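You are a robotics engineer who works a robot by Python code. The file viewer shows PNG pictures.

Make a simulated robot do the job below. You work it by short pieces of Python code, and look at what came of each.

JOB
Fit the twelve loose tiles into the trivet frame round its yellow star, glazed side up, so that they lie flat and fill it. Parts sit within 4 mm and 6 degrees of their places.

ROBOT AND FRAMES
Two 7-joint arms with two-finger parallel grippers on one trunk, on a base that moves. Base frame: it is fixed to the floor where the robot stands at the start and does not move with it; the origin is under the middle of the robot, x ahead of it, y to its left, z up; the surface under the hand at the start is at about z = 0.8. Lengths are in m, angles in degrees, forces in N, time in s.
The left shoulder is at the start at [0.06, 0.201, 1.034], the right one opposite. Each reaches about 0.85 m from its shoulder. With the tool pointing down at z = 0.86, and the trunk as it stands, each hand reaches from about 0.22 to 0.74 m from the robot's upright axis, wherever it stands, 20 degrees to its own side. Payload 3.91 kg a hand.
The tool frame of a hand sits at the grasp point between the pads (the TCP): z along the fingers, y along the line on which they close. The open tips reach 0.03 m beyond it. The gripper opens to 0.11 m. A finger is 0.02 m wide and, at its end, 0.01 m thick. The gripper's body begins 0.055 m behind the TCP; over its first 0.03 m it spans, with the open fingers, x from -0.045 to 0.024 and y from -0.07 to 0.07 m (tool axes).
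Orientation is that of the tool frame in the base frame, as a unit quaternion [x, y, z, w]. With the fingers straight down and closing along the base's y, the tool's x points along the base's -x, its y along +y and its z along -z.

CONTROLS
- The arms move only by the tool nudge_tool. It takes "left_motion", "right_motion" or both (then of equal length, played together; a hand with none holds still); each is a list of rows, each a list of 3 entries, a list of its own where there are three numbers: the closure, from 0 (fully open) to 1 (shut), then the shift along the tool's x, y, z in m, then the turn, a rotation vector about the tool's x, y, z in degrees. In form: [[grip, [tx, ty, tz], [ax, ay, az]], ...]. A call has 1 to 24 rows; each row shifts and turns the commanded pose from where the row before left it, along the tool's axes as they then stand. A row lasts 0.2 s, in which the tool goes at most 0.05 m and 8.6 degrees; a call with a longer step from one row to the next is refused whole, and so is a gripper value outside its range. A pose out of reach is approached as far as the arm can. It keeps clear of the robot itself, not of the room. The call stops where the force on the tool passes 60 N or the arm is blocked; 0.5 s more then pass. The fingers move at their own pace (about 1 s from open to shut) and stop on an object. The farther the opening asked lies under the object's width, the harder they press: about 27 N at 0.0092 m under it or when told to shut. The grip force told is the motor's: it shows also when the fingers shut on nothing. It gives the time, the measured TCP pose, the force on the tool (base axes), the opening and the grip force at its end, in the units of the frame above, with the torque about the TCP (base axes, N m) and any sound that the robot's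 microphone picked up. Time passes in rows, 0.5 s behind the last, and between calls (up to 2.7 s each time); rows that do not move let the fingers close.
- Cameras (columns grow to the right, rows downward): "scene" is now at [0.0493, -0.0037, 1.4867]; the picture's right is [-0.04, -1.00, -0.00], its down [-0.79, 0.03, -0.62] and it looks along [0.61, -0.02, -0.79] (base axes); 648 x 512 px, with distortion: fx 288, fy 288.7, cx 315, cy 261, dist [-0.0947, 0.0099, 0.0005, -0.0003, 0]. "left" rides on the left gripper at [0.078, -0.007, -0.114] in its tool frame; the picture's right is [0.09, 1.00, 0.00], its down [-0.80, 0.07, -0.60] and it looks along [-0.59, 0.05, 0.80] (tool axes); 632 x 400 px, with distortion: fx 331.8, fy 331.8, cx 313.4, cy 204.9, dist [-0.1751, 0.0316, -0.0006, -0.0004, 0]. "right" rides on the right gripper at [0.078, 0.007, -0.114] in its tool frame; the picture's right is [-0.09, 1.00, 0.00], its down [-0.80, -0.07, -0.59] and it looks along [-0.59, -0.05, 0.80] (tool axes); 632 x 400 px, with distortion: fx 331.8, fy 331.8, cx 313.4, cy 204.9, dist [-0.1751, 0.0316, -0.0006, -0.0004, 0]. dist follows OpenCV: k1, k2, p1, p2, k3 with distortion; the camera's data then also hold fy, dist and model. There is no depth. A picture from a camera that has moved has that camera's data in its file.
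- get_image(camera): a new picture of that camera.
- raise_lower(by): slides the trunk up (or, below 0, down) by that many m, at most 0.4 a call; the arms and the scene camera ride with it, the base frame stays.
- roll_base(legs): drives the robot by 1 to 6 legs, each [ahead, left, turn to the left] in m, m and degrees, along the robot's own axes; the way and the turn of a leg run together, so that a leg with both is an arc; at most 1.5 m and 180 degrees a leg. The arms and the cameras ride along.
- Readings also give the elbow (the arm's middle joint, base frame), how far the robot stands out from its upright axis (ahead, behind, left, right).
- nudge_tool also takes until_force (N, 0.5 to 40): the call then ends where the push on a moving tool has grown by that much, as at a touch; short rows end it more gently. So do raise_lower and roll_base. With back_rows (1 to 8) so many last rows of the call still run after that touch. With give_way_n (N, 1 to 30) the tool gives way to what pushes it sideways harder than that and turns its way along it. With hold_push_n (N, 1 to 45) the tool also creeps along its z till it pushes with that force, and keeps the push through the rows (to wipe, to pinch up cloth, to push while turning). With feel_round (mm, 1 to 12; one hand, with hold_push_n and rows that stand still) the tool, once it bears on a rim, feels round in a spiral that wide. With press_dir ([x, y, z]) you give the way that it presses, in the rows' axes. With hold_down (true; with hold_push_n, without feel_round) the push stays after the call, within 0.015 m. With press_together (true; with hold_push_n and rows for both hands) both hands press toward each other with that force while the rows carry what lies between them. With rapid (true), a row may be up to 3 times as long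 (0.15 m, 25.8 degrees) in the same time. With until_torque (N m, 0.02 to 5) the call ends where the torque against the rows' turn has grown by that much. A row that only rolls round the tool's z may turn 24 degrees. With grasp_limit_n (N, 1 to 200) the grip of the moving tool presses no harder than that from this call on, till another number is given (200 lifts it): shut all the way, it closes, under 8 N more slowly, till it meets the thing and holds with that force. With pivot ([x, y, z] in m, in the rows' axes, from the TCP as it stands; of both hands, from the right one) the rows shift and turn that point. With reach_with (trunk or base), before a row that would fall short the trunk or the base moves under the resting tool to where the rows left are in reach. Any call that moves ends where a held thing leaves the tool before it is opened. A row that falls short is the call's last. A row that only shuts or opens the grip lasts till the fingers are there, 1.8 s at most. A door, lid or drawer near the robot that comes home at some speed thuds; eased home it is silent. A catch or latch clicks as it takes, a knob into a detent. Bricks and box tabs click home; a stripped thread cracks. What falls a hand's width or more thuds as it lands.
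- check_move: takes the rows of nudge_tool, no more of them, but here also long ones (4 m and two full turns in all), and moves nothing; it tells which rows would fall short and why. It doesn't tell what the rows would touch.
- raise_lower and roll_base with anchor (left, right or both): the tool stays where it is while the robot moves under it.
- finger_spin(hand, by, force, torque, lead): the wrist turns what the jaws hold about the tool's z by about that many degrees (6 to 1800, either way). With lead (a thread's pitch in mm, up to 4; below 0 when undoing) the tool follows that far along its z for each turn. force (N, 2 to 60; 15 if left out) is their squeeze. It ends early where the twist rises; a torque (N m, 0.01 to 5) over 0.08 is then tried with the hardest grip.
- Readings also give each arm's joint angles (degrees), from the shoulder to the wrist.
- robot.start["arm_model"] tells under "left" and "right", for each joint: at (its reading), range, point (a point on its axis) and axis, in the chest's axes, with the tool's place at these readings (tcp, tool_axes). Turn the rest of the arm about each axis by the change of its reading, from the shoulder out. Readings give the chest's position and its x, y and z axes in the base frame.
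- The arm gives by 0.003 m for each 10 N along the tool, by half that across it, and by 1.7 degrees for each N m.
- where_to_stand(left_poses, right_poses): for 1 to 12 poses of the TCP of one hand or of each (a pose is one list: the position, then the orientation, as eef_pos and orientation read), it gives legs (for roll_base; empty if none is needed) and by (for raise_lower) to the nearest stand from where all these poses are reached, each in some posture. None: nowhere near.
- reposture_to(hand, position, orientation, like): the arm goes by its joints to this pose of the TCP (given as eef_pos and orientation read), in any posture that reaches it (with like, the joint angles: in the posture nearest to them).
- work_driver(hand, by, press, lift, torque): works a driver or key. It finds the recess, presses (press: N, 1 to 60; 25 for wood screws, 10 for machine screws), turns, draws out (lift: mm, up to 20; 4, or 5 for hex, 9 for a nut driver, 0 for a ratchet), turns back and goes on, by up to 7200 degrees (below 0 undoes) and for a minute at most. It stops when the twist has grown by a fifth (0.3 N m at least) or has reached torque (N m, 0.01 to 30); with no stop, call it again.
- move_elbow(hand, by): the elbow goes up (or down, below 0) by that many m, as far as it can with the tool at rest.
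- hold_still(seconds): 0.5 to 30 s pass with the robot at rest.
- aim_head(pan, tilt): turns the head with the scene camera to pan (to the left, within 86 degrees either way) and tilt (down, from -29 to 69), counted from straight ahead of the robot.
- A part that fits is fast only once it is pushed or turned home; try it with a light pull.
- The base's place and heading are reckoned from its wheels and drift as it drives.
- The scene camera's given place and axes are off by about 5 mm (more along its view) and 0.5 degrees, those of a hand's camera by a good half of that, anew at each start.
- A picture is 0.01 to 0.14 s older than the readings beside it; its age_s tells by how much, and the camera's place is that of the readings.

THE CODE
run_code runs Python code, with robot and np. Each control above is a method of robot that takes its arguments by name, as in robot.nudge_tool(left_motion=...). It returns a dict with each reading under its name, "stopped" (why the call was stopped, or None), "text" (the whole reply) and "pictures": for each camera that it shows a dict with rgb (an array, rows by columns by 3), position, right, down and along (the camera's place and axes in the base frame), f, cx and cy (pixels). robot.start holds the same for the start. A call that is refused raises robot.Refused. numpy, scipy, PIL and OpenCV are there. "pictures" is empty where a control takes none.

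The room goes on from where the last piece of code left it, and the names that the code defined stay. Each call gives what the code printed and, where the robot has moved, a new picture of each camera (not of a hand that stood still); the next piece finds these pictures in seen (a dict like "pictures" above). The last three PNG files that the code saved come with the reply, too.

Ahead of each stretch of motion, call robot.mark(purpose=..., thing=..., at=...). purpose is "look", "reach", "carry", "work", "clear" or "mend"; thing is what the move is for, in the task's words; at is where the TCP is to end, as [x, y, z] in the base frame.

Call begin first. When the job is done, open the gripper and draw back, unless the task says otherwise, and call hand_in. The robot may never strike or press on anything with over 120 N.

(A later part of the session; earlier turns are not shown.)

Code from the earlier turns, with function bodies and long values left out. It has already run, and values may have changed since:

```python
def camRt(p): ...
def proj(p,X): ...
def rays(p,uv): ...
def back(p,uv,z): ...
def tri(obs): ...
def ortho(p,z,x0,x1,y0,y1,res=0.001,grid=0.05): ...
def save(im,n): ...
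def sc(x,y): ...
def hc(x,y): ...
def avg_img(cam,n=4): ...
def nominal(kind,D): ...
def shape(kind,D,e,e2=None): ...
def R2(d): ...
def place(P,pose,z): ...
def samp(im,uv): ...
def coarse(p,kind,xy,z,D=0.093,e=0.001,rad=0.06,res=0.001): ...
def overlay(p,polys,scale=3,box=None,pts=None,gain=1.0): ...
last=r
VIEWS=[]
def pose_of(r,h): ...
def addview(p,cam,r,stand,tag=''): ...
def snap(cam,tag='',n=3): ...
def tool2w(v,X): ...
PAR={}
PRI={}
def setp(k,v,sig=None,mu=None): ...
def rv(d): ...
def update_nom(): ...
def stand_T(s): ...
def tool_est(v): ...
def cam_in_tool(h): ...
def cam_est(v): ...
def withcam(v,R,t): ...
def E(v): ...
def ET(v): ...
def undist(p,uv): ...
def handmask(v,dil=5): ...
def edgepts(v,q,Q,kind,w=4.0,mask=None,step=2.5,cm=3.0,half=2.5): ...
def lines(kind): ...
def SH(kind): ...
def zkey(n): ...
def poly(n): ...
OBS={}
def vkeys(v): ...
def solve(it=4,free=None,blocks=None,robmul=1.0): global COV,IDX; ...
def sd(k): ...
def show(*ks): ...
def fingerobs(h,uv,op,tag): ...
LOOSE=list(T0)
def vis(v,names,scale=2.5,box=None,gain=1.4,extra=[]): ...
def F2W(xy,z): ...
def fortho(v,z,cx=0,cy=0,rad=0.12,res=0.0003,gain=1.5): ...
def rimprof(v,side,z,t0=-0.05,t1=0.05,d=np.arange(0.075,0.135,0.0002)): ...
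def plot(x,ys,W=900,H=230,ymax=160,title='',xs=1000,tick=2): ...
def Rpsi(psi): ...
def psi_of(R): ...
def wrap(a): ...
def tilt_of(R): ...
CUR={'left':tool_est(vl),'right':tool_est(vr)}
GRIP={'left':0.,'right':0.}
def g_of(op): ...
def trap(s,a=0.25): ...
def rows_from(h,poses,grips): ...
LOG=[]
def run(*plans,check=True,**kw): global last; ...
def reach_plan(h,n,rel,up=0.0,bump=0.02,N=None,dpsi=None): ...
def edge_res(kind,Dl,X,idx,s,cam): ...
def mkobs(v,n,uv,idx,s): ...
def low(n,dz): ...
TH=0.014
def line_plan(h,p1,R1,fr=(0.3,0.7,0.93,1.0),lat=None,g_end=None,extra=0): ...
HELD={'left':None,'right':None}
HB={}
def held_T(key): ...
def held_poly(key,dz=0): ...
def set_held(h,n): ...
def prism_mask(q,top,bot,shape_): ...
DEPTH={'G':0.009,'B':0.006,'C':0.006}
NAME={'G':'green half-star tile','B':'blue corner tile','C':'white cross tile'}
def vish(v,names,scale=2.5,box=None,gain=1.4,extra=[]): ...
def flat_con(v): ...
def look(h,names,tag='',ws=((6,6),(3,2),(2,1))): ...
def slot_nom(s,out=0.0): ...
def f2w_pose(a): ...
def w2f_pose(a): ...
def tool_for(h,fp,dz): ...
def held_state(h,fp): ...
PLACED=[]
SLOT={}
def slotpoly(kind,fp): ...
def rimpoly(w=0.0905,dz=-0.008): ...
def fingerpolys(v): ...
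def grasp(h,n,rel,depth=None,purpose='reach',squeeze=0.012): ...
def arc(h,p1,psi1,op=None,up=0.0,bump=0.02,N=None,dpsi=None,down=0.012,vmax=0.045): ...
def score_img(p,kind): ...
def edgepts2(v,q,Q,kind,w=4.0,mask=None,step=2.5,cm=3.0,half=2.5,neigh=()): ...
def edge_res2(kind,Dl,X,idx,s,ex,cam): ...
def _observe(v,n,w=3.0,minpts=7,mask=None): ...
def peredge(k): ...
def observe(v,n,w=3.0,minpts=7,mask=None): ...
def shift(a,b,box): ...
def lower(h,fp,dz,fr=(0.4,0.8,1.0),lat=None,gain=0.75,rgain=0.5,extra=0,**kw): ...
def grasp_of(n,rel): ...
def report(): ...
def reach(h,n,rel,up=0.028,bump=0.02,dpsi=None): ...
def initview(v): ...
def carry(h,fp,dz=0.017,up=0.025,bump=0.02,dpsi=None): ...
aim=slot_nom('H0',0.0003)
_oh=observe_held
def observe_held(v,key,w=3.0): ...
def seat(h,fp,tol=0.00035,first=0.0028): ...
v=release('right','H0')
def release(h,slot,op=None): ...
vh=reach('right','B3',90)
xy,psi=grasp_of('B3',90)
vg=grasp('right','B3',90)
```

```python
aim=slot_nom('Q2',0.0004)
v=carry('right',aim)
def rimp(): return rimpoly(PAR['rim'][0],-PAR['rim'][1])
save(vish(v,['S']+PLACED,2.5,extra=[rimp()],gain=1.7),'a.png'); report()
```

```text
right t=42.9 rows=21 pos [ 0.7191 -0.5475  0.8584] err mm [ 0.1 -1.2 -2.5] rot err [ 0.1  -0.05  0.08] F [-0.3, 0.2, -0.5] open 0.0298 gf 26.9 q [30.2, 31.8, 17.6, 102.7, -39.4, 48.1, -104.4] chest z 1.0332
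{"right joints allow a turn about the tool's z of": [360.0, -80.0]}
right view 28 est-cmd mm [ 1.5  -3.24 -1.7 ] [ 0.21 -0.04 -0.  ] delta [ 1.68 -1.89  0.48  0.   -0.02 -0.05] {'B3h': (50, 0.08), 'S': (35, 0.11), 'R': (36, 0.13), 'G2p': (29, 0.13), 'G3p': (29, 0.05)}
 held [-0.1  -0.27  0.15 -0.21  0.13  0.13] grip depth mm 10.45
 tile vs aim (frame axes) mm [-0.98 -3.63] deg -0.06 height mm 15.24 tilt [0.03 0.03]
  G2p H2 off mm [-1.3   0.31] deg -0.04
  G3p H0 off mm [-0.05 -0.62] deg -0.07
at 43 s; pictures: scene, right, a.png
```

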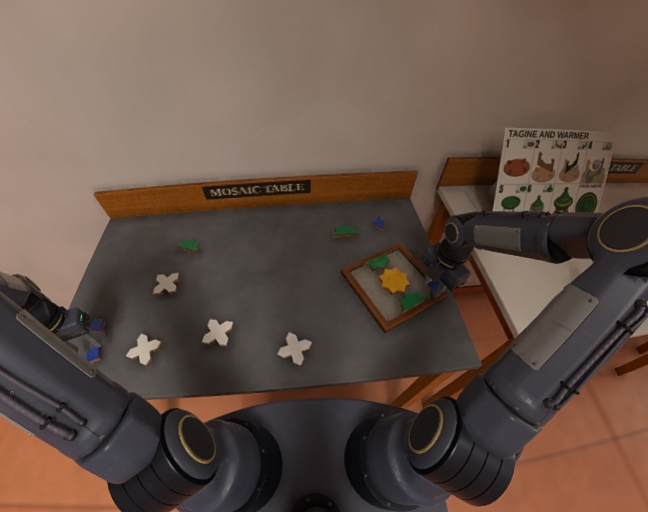

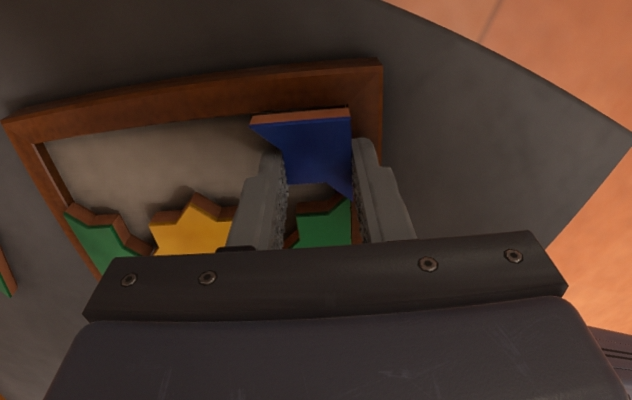

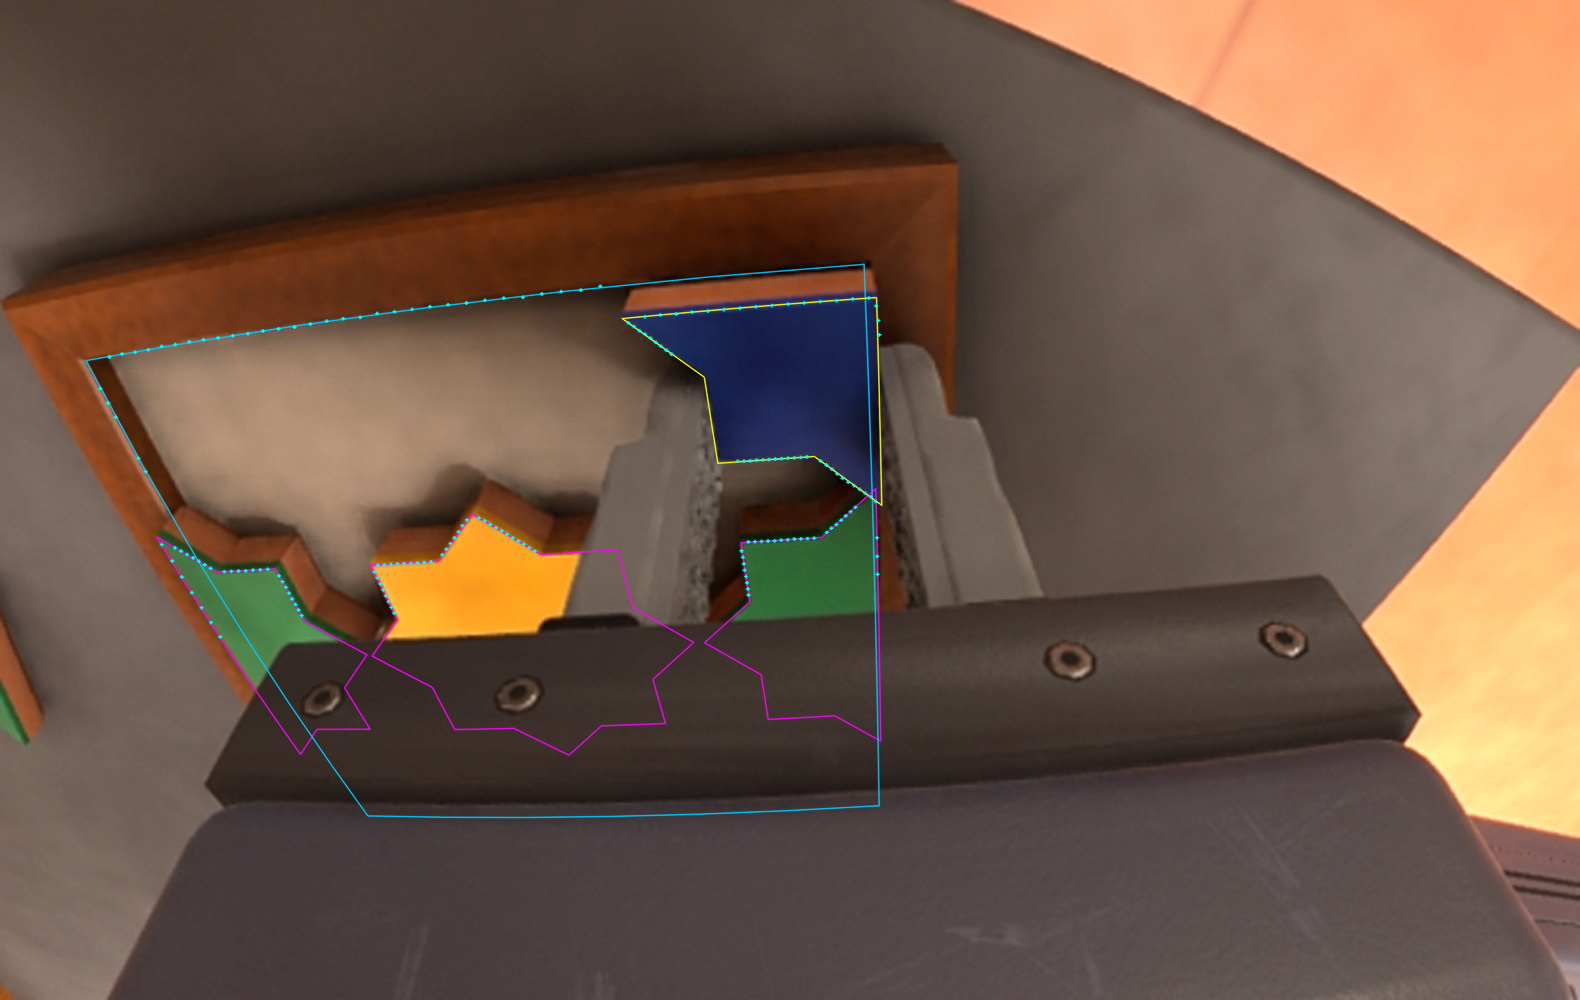

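```python
def depth_of(h):
    key=HELD[h]; p,R=held_T(key); return PAR['tip'][0]-(p+R@HB[key+'c'])[2]
def seat_corner(h,fp,tol=0.0004):
    zf=max(depth_of(h)-0.008+0.0006,0.0004)
    v=lower(h,fp,0.008,fr=(0.4,0.8,1.0),gain=0.85,extra=1)
    d,a,z=v['state']; assert np.abs(d).max()<0.002
    v=lower(h,fp,zf+0.0004,fr=(0.35,0.75,1.0),lat=(0.9,1,1),gain=0.7,extra=1)
    for i in range(2):
        d,a,z=v['state']
        if np.linalg.norm(last[h+'_wrist_force'])>4: break
        if np.abs(d).max()<tol and abs(a)<0.5: break
        v=lower(h,fp,zf,fr=(1.0,),gain=0.7,rgain=0.0,extra=1)
    return v
v=seat_corner('right',aim)
save(vish(v,['S']+PLACED,2.5,extra=[rimp()],gain=1.7),'a.png')
```

```text
right t=43.8 rows=4 pos [ 0.7173 -0.544   0.8525] err mm [-1.7  2.7  0.6] rot err [-0.12  0.01  0.03] F [0.6, 0.3, -0.2] open 0.0298 gf 26.9 q [29.7, 32.7, 17.1, 103.1, -40.2, 47.0, -103.4] chest z 1.0332
{"right joints allow a turn about the tool's z of": [360.0, -80.0]}
right view 29 est-cmd mm [-0.14  0.45 -0.01] [-0.06 -0.04 -0.08] delta [ 1.64 -2.41 -0.52 -0.01 -0.01 -0.03] {'B3h': (50, 0.1), 'S': (35, 0.2), 'R': (36, 0.2), 'G2p': (25, 0.14), 'G3p': (30, 0.04)}
 held [-0.03 -0.23  0.09 -0.19  0.16  0.18] grip depth mm 10.53
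 tile vs aim (frame axes) mm [ 0.09 -0.43] deg -0.12 height mm 7.94 tilt [-0.06  0.09]
right t=44.7 rows=4 pos [ 0.717  -0.5442  0.8496] err mm [-1.6  1.9  2.2] rot err [-0.21  0.06 -0.12] F [-0.2, -0.2, 6.5] open 0.0298 gf 26.8 q [29.5, 33.1, 16.8, 103.1, -40.5, 46.9, -103.0] chest z 1.0333
{"right joints allow a turn about the tool's z of": [360.0, -80.0]}
right view 30 est-cmd mm [-0.09  0.43  2.4 ] [-0.21  0.03 -0.12] delta [ 1.26 -1.77  0.48  0.05 -0.06  0.01] {'B3h': (49, 0.09), 'S': (35, 0.13), 'R': (36, 0.12), 'G2p': (25, 0.12), 'G3p': (29, 0.04)}
 held [ 0.03 -0.2   0.04 -0.18  0.19  0.19] grip depth mm 10.59
 tile vs aim (frame axes) mm [ 0.21 -0.  ] deg -0.16 height mm 5.87 tilt [-0.03  0.26]
at 45 s; pictures: scene, right, a.png
```

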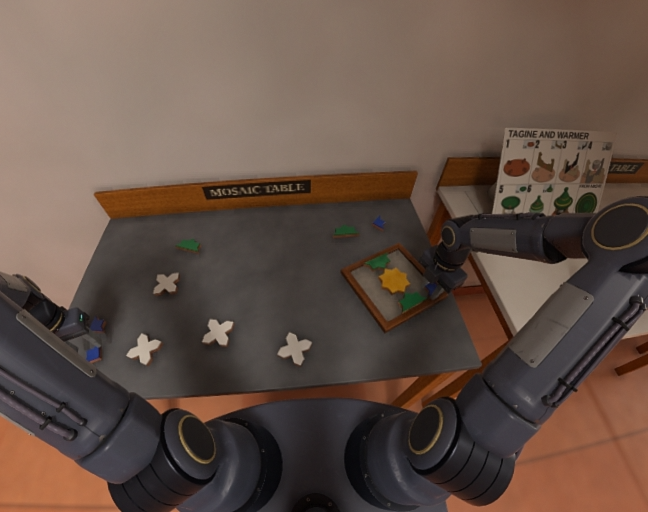

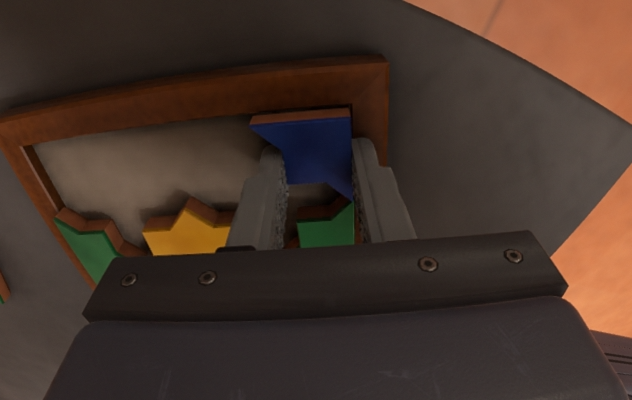

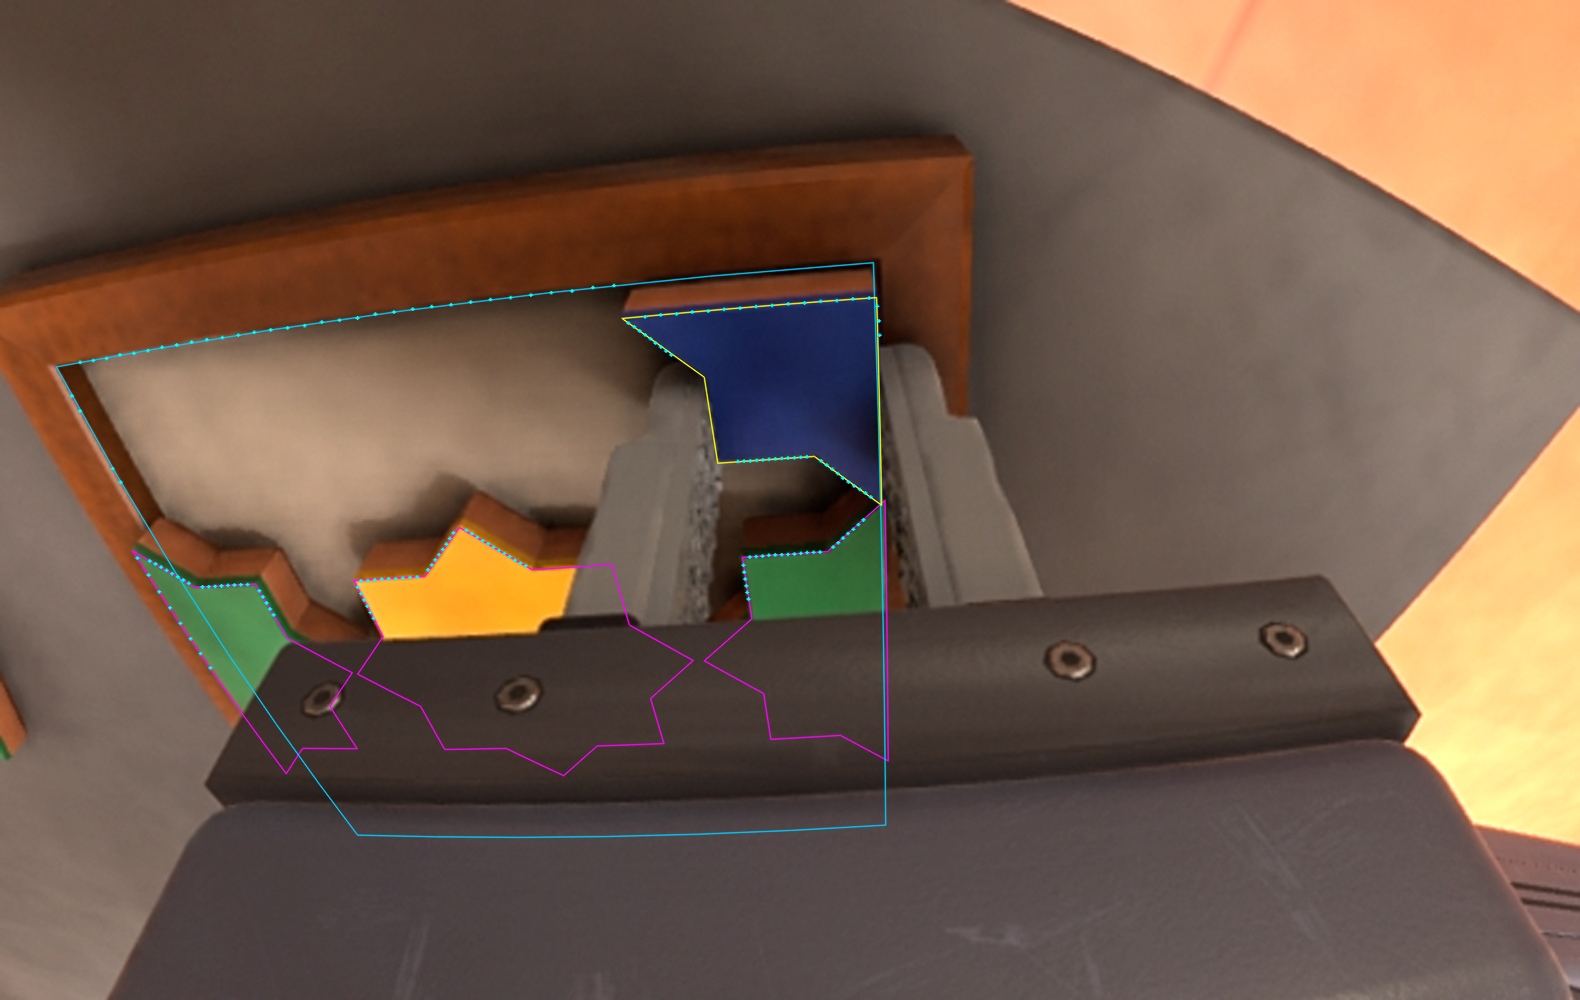

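```python
for l in LOG[-3:]: print(l['right_wrist_force'],l['right_ft_torque'])
Tq=np.array(last['right_ft_torque']); Fz=last['right_wrist_force'][2]+0.3
c=np.array([-Tq[1],Tq[0]])/Fz; print('contact rel TCP, frame axes mm',(c@R2(PAR['S'][2])*1000).round(1),'TCP in frame',(w2f_pose(np.r_[CUR['right'][0][:2],0])[:2]*1000).round(1))
p,R=tool_est(v); 
save(np.hstack([vish(v,[],7,(240,85,365,215),gain=2.5,extra=[rimp(),(held_poly('B3h',TH)@R.T+p,(0,255,0))]),overlay(E(v),[],7,(240,85,365,215),gain=3.0)]),'a.png')
for k in[(30,'R'),(30,'B3h'),(30,'G2p'),(30,'S')]: peredge(k)
show('rim')
```

```text
[-0.3, 0.2, -0.5] [0.0, 0.0, -0.02]
[0.6, 0.3, -0.2] [0.06, 0.0, -0.02]
[-0.2, -0.2, 6.5] [-0.07, 0.07, 0.03]
contact rel TCP, frame axes mm [-14.5  -0.7] TCP in frame [-74.5 -65.6]
(30, 'R') {0: (4, 0.1), 3: (32, 0.04)}
(30, 'B3h') {0: (9, 0.06), 2: (12, -0.09), 3: (10, 0.01), 4: (3, 0.68), 5: (15, -0.01)}
(30, 'G2p') {0: (7, -0.12), 1: (12, 0.01), 2: (6, 0.41)}
(30, 'S') {11: (12, 0.11), 12: (8, 0.05), 13: (9, -0.23), 14: (6, -0.08)}
rim [0.09059 0.00896] +- [0.00005 0.00005]
at 45 s; pictures: a.png
```

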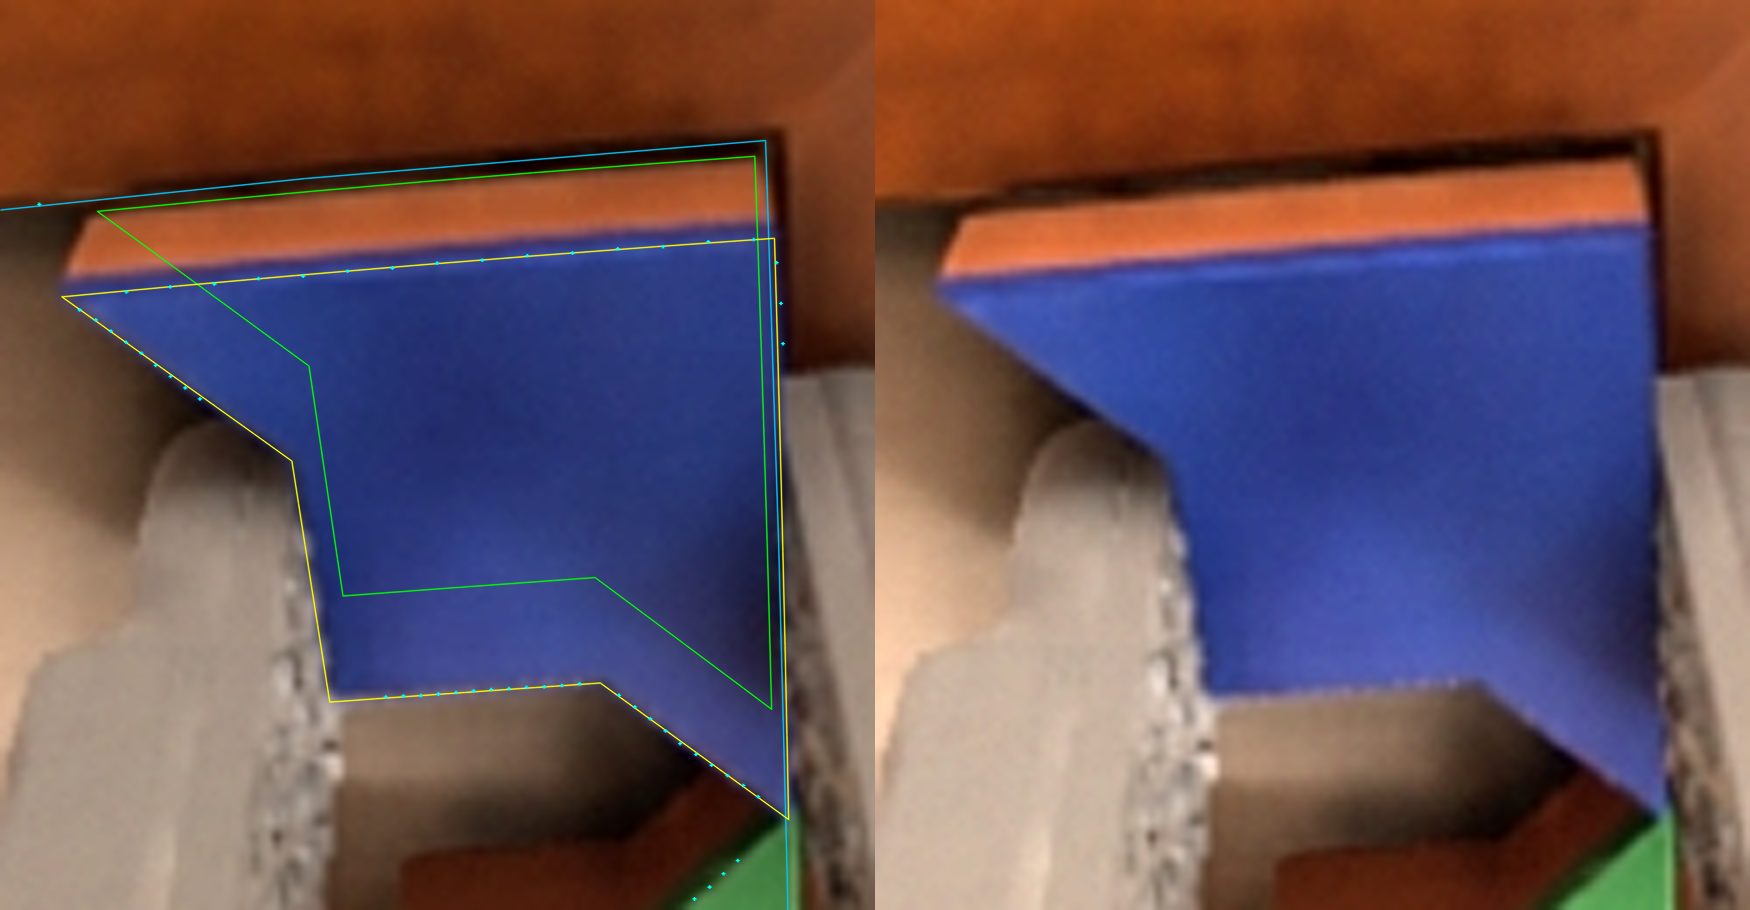

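```python
def steps(h,ds,**kw):
    """ds: shifts in frame axes (mm), one a row"""
    p,R=CUR[h]; poses=[]
    for d in ds:
        p=p+np.r_[R2(PAR['S'][2])@np.array(d[:2],float),d[2]]/1000; poses.append((p,R))
    return run(dict(h=h,rows=rows_from(h,poses,[GRIP[h]]*len(poses)),end=poses[-1],g=GRIP[h]),**kw)
r=steps('right',[(0.3,0.1,2.0),(0.6,0.2,0),(0,0,-1),(0,0,-1),(0,0,0)])
print(r['right_ft_torque'])
v=look('right',['S','R']+PLACED,'lower',ws=((5,5),(3,2),(2,1))); v['state']=held_state('right',aim)
p,R=tool_est(v); 
save(np.hstack([vish(v,[],7,(240,85,365,215),gain=2.5,extra=[rimp(),(held_poly('B3h',TH)@R.T+p,(0,255,0))]),overlay(E(v),[],7,(240,85,365,215),gain=3.0)]),'a.png')
```

```text
right t=45.8 rows=5 pos [ 0.717  -0.5441  0.8496] err mm [-2.   0.8 -0.2] rot err [-0.    0.03  0.15] F [0.9, -2.6, 4.1] open 0.0298 gf 26.8 q [29.4, 33.0, 16.8, 103.2, -40.6, 46.8, -103.0] chest z 1.0332
{"right joints allow a turn about the tool's z of": [360.0, -80.0]}
[-0.09, 0.04, 0.06]
right view 31 est-cmd mm [-0.61 -0.6  -0.02] [-0.04  0.    0.09] delta [ 1.16 -1.62  0.41  0.02 -0.04 -0.  ] {'B3h': (49, 0.07), 'S': (36, 0.15), 'R': (37, 0.11), 'G2p': (25, 0.1), 'G3p': (29, 0.05)}
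 held [ 0.07 -0.17 -0.   -0.17  0.23  0.2 ] grip depth mm 10.65
 tile vs aim (frame axes) mm [0.27 0.09] deg -0.08 height mm 5.86 tilt [-0.06  0.32]
at 46 s; pictures: scene, a.png
```

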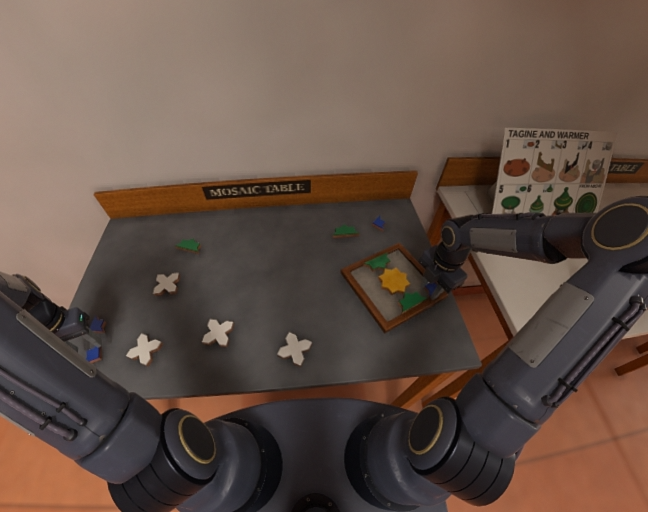

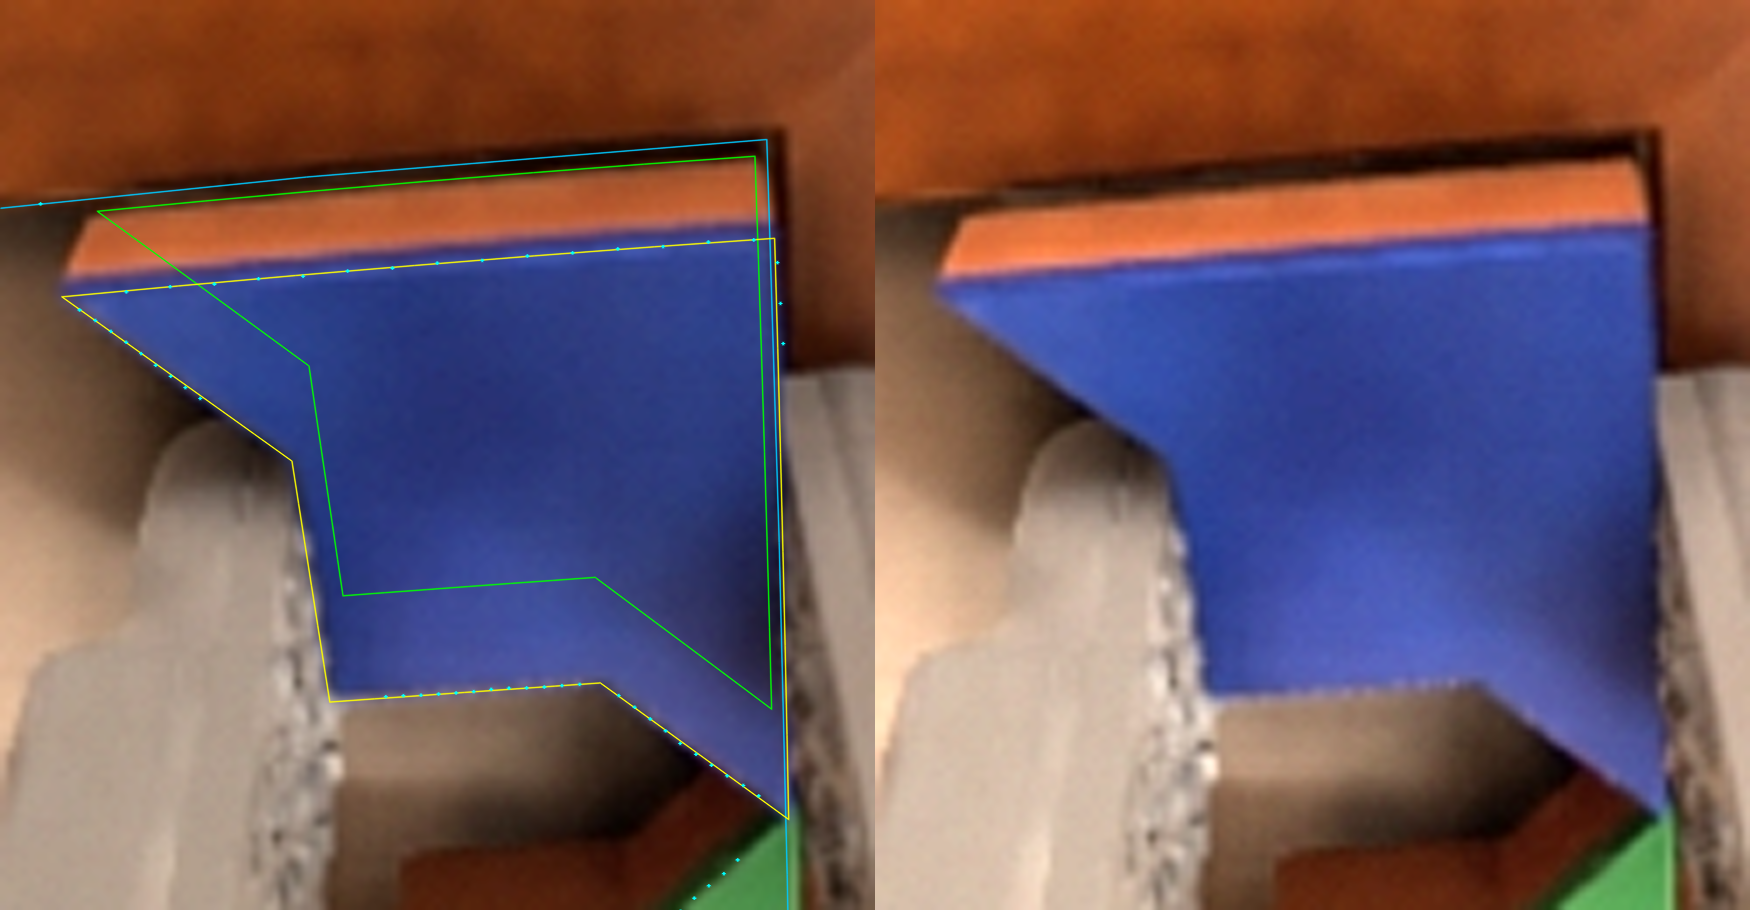

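```python
setp('pad',0.001,0.002)
def fingerobs(h,uv,op,tag,which=(0,1,2,3)):
    v=[v for v in VIEWS if v['cam']==h][0]; uv=np.array(uv)
    def f():
        z,x=PAR['tip']; o=(op+PAR['pad'][0])/2
        return (proj(ET(v),np.array([(x,-o,z),(-x,-o,z),(x,o,z),(-x,o,z)])[list(which)])-uv).ravel()
    OBS[(h,tag)]=dict(f=f,keys=['he'+h,'tip','pad'],sig=0.4,rob=3)
fingerobs('left',[(205.6,140.3),(209.25,175.75),(433.1,158.4),(423.4,191.25)],0.1101,'open')
fingerobs('right',[(203.9,151.25),(213.75,184.9),(432.4,132.6),(428.6,169.25)],0.1101,'open')
zz=lambda x,y,x0,y0,s:(x0+(x+.5)/s-.5,y0+(y+.5)/s-.5)
fingerobs('left',[zz(237,520,240,80,8),zz(1068,590,240,80,8)],0.0486,'o48',(0,2))
fingerobs('right',[zz(654,213,175,120,8),zz(865-800,135,370,120,8)],0.0569,'o57',(0,2))
fingerobs('right',[zz(381,305,170,70,4),zz(798,271,170,70,4)],0.0476,'o47',(0,2))
for k in PAR:
    if k.endswith('h') and k in HB: PRI[k][1][:3]=0.01
solve(4); show('pad','tip','heright','heleft','zt','zs')
print('tip height over star top, mm',[(round((tool_est(VIEWS[i])[0][2]-PAR['tip'][0]-PAR['zs'][0])*1000,2)) for i in(30,31)],'depths',[round((PAR['tip'][0]-(held_T(k)[0]+held_T(k)[1]@HB[k+'c'])[2])*1000,2) for k in('G2bh','G3h','B3h')])
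print({k:o['f']().round(2) for k,o in OBS.items() if k[0] in('left','right')})
```

```text
pad [0.00204] +- [0.00025]
tip [0.03006 0.00999] +- [0.00048 0.00007]
heright [-0.00241 -0.00077 -0.0015   0.21551  0.02176  0.0128 ] +- [0.00012 0.00032 0.00058 0.03315 0.03595 0.03879]
heleft [-0.004   -0.00349 -0.00258  0.0607   0.04732  0.04533] +- [0.00019 0.00035 0.0006  0.0616  0.05736 0.05112]
zt [0.8147] +- [0.00063]
zs [0.82678] +- [0.00063]
tip height over star top, mm [np.float64(-7.02), np.float64(-7.01)] depths [np.float64(13.9), np.float64(13.77), np.float64(12.91)]
{('left', 'open'): array([ 0.05,  0.07, -0.04, -0.1 ,  0.04,  0.16, -0.88,  0.2 ]), ('right', 'open'): array([-0.28,  0.1 , -0.  ,  0.02,  0.23,  0.72, -0.16, -0.28]), ('left', 'o48'): array([-0.15, -0.08,  0.43, -0.45]), ('right', 'o57'): array([-0.44,  0.1 ,  0.44,  0.19]), ('right', 'o47'): array([ 0.43, -0.44, -0.69, -0.09])}
at 46 s; pictures: none, as the robot has not moved
```

```python
CUR['right']=tool_est(VIEWS[31]); CUR['left']=tool_est(VIEWS[7]); held_state('right',aim)
r=steps('right',[(-0.8,-0.3,0.9),(0,0,0)])
v=look('right',['S','R']+PLACED,'lower',ws=((5,5),(3,2),(2,1))); d,a,z=held_state('right',aim)
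if d.min()>-0.0002 and d.max()<0.0008:
    v=release('right','Q2')
save(vish(v,['S']+PLACED,2.5,extra=[rimp()],gain=1.7),'a.png')
```

```text
tile vs aim (frame axes) mm [0.26 0.04] deg -0.07 height mm 5.9 tilt [-0.05  0.32]
right t=46.3 rows=2 pos [ 0.717  -0.5441  0.8496] err mm [ 0.2  2.  -1.1] rot err [0.04 0.02 0.05] F [0.3, -0.4, 4.5] open 0.0298 gf 27.3 q [29.5, 33.0, 16.9, 103.1, -40.5, 46.8, -103.1] chest z 1.0332
{"right joints allow a turn about the tool's z of": [360.0, -80.0]}
right view 32 est-cmd mm [ 0.39  0.8  -0.89] [0.04 0.   0.  ] delta [ 0.03 -1.46  0.46  0.03 -0.04  0.01] {'B3h': (49, 0.08), 'S': (36, 0.14), 'R': (36, 0.14), 'G2p': (25, 0.12), 'G3p': (29, 0.04)}
 held [ 1.27 -0.13 -2.08 -0.16  0.25  0.17] grip depth mm 12.95
 tile vs aim (frame axes) mm [ 0.25 -0.  ] deg -0.08 height mm 5.94 tilt [-0.07  0.29]
right t=48.1 rows=1 pos [ 0.717  -0.5443  0.8497] err mm [-0.2  1.  -0.1] rot err [ 0.11 -0.02 -0.1 ] F [1.6, 0.3, 1.5] open 0.0404 gf 0.1 q [29.6, 32.9, 16.9, 103.2, -40.4, 46.8, -103.2] chest z 1.0332
{'left_mean force': [-0.03, 0.22, 0.0], 'right_mean force': [0.17, 0.65, 0.75], "right joints allow a turn about the tool's z of": [360.0, -80.0]}
right view 33 est-cmd mm [-0.05  0.08 -0.06] [ 0.13 -0.01 -0.04] delta [-0.06 -1.21  0.29  0.04 -0.02  0.02] {'S': (31, 0.13), 'R': (38, 0.12), 'G2p': (33, 0.09), 'G3p': (29, 0.06), 'B3p': (80, 0.15)}
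  G2p H2 off mm [-1.22  0.33] deg -0.05
  G3p H0 off mm [-0.05 -0.66] deg -0.12
  B3p Q2 off mm [ 0.14 -0.82] deg -0.09
at 48 s; pictures: scene, right, a.png
```

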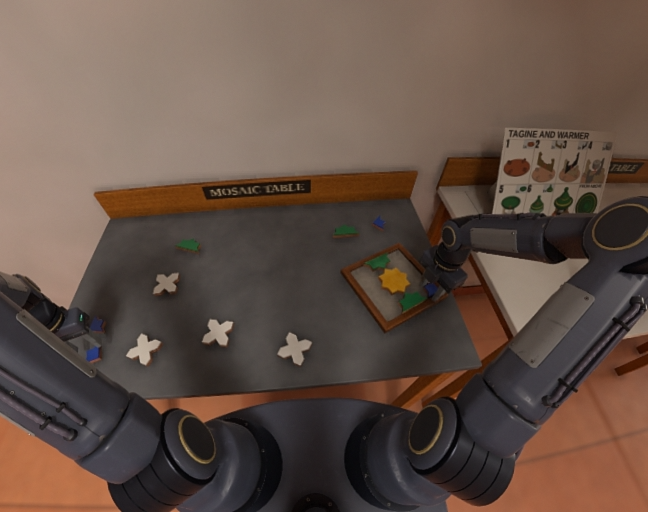

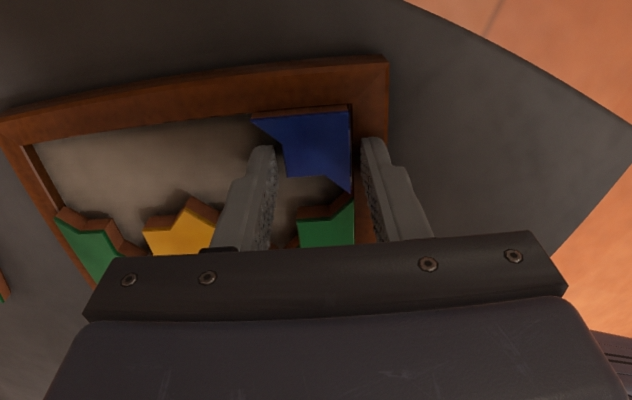

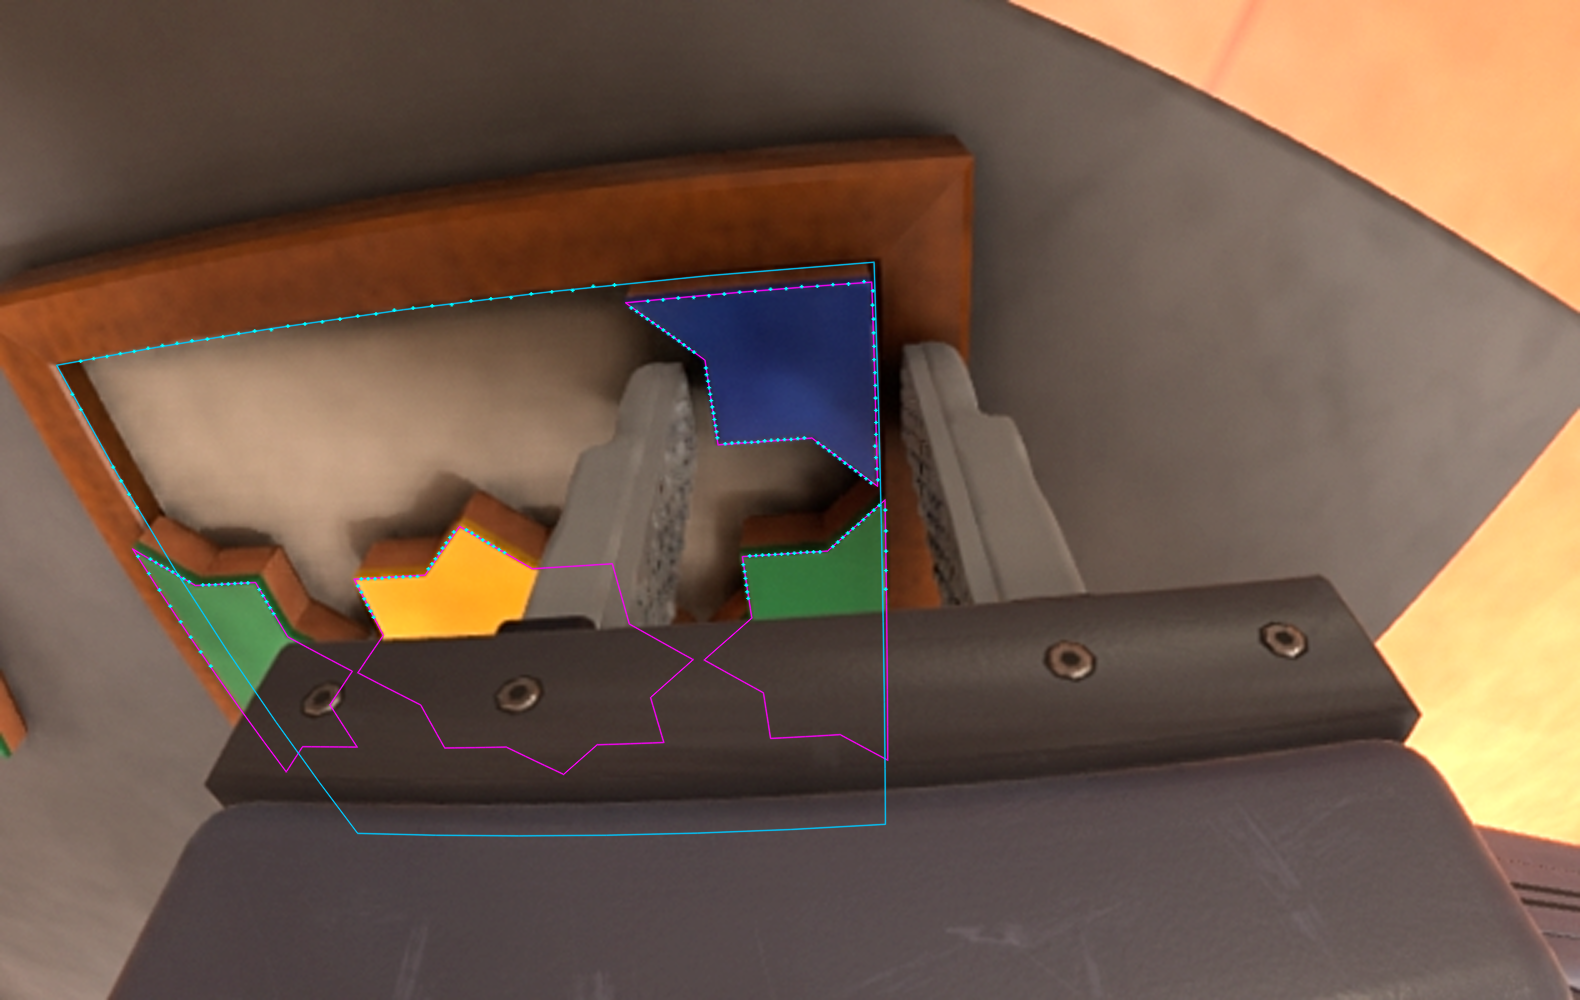

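```python
def grasp_of(n,rel):
    po=PAR[n]; k=n[0]
    g={'G':(0,0.025),'C':(0,0),'B':(0.0159,0.025) if rel%180==90 else (0.025,0.0159)}[k]
    return po[:2]+R2(po[2])@np.array(g), wrap(po[2]+rel)
DEPTH.update(G=0.0125,B=0.0115)
def flat_con(v):
    key=v['held']; k=key[0]; R0=HB[key][1]
    ax=R0.T@[0,1,0]; ang=np.radians(np.round(np.degrees(np.arctan2(ax[1],ax[0]))/45)*45); ax=np.array([np.cos(ang),np.sin(ang),0])
    mid=np.array({'G':(0,.022,0),'B':(.01591,.01591,0),'C':(0,0,0)}[k],float)
    def f():
        tp,tR=tool_est(v); p,R=held_T(key); W=tR@R; c=tp+tR@(p+R@HB[key+'c'])
        return np.array([(c[2]-PAR['zt'][0])/0.0001,np.degrees(W[0,2])/0.1,np.degrees(W[1,2])/0.1,(p+R@mid)[1]/0.00015,np.degrees((R@ax)[0])/(0.15 if k!='C' else 2)])
    OBS[('flat',key+'f')]=dict(f=f,keys=vkeys(v)+[key,'zt'],sig=1,rob=50)
robot.mark(purpose='clear',thing='trivet frame',at=[0.68,-0.72,0.95])
run(arc('right',[0.68,-0.72,0.95],80,0.06,up=0.028,bump=0.0,down=0))
vh=look('left',LOOSE,'hover B2')
xy,psi=grasp_of('B2',0); print('offset at hover',((CUR['left'][0][:2]-xy)*1000).round(1),psi_of(CUR['left'][1])-psi)
vg=grasp('left','B2',0)
save(np.vstack([vish(vh,['B2'],4,(170,70,470,250)),vish(vg,[],4,(170,70,470,250))]),'a.png')
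```

```text
right t=50.6 rows=10 pos [ 0.6801 -0.719   0.9482] err mm [ 0.1  1.  -1.8] rot err [0.34 0.13 0.34] F [0.5, 0.4, 0.3] open 0.0597 gf 0.0 q [44.6, 14.9, 8.3, 96.8, -21.1, 58.1, -91.0] chest z 1.0332
{"right joints allow a turn about the tool's z of": [330.0, -90.0]}
left view 34 est-cmd mm [-0.11 -0.8   0.95] [ 0.07 -0.03 -0.01] delta [-0.84  1.81 -0.39 -0.09  0.07  0.  ] {'B1': (31, 0.1), 'B2': (75, 0.07), 'C1': (147, 0.11), 'C2': (41, 0.14), 'G1': (14, 0.21)}
offset at hover [1.2 0.3] -0.4135141578003356
left t=52.8 rows=5 pos [0.337  0.2568 0.8336] err mm [ 0.9 -2.4  0.3] rot err [ 0.04 -0.11  0.14] F [0.4, -0.1, 0.7] open 0.0298 gf 26.8 q [33.0, 28.1, -26.3, 99.4, 1.3, 38.2, -33.6] chest z 1.0332
{"left joints allow a turn about the tool's z of": [180.0, -250.0]}
left view 35 est-cmd mm [ 0.1  -0.34 -0.53] [ 0.01 -0.11  0.16] delta [-0.96  2.03 -0.4  -0.07  0.07 -0.01] {'B2h': (48, 0.04), 'C1': (125, 0.14), 'C2': (40, 0.08)}
 held [-0.32 -0.18  0.11 -0.01  0.41  0.04] grip depth mm 11.38
at 53 s; pictures: scene, right, left, a.png
```

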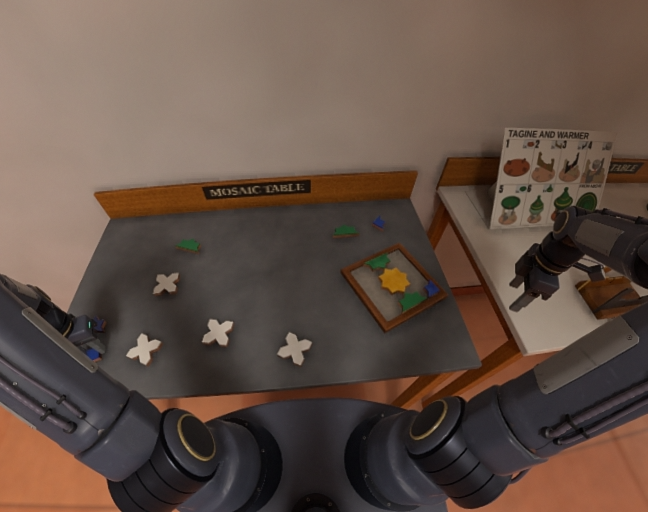

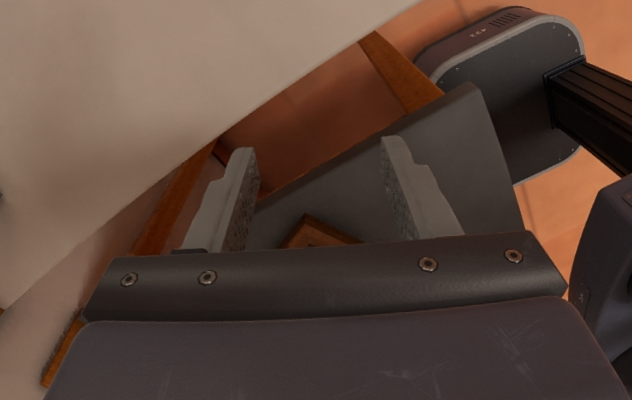

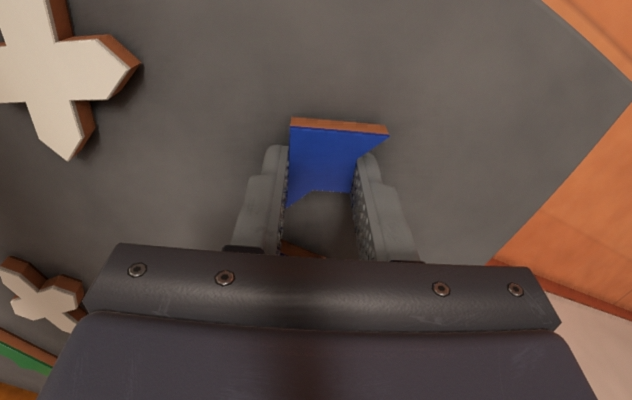

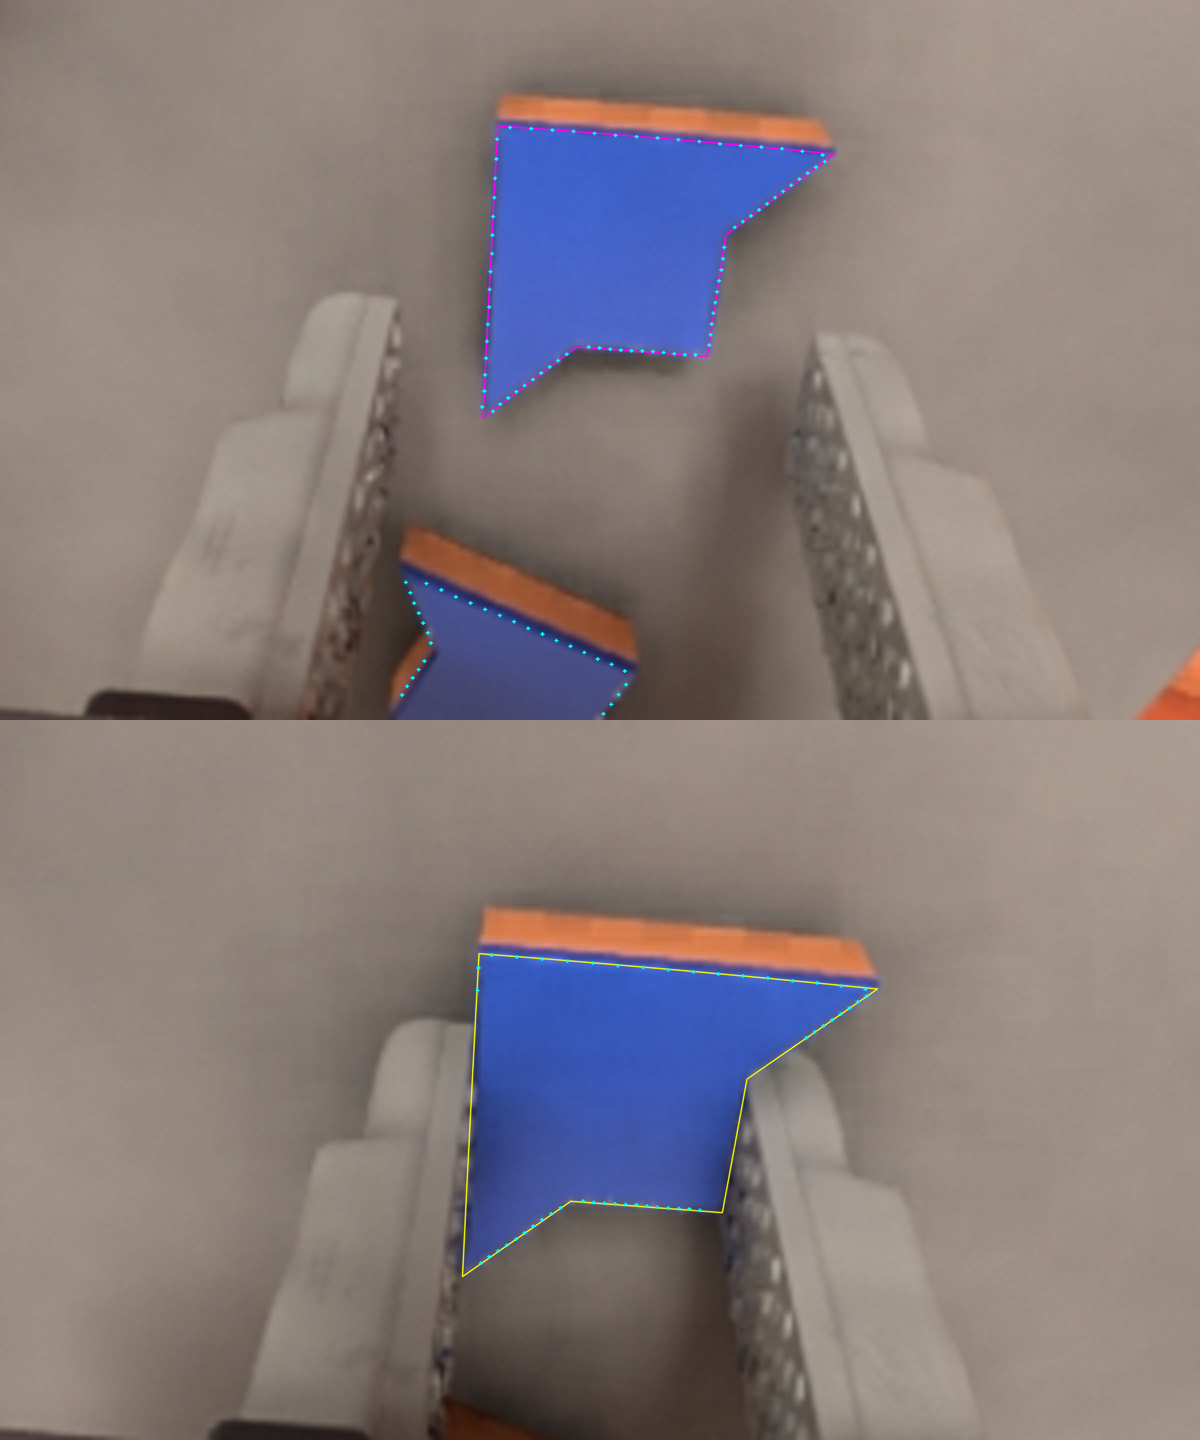

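```python
def arc(h,p1,psi1,op=None,up=0.0,bump=0.02,N=None,dpsi=None,down=0.012,vmax=0.045):
    p0,R0=CUR[h]; p1=np.array(p1,float); psi0=psi_of(R0); d=wrap(psi1-psi0) if dpsi is None else dpsi
    pre=[(p0+[0,0,up*f],R0) for f in(0.3,1.0)] if up>0 else []
    post=[(p1+[0,0,down*f],Rpsi(psi1)) for f in(0.3,0.0)] if down>0 else []
    pa=p0+[0,0,up]; pb=p1+[0,0,down]; g0=GRIP[h]; g1=g0 if op is None else g_of(op); nmax=24-len(pre)-len(post)
    opts=[(N-len(pre)-len(post),0.25,vmax)] if N else [(n,0.25,vmax) for n in range(4,nmax+1)]+[(nmax,a,0.0492) for a in(0.25,0.2,0.15,0.1)]
    for n,a,vm in opts:
        s=np.arange(1,n+1)/n; u=trap(s,a); w=trap(s,min(a,0.15))
        P=pa+u[:,None]*(pb-pa); P[:,2]+=bump*np.sin(np.pi*s**0.85)
        poses=pre+[(P[i],Rpsi(psi0+d*w[i])) for i in range(n)]+post
        grips=[g0]*len(pre)+[g1]*(n+len(post))
        rows=rows_from(h,poses,grips)
        if max(np.linalg.norm(r[1]) for r in rows)<vm and max(np.linalg.norm(r[2]) for r in rows)<8.4: break
    return dict(h=h,rows=rows,end=poses[-1],g=grips[-1])
aim=slot_nom('Q1',0.0003)
v=carry('left',aim)
save(vish(v,['S']+PLACED,2.5,extra=[rimp()],gain=1.7),'a.png'); report()
```

```text
left t=58.5 rows=24 pos [ 0.629  -0.4498  0.8635] err mm [-0.7 -0.4  1.2] rot err [-0.05 -0.1  -0.2 ] F [0.1, -1.0, -0.6] open 0.0298 gf 27.1 q [-47.0, 68.1, 7.5, 71.5, -22.9, 58.5, 1.9] chest z 1.0331
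{"left joints allow a turn about the tool's z of": [190.0, -210.0]}
left view 36 est-cmd mm [-1.5  -1.99  0.4 ] [-0.11 -0.13 -0.17] delta [-0.14 -1.59 -0.53  0.04 -0.06  0.02] {'B2h': (45, 0.07), 'S': (41, 0.19), 'R': (46, 0.21), 'G2p': (27, 0.09), 'G3p': (38, 0.06)}
 held [-0.33 -0.17  0.1   0.02  0.19  0.06] grip depth mm 11.39
 tile vs aim (frame axes) mm [-2.58 -0.69] deg -0.12 height mm 17.33 tilt [ 0.01 -0.02]
  G2p H2 off mm [-1.22  0.32] deg -0.04
  G3p H0 off mm [-0.1  -0.66] deg -0.08
  B3p Q2 off mm [ 0.16 -0.81] deg -0.09
at 59 s; pictures: scene, left, a.png
```

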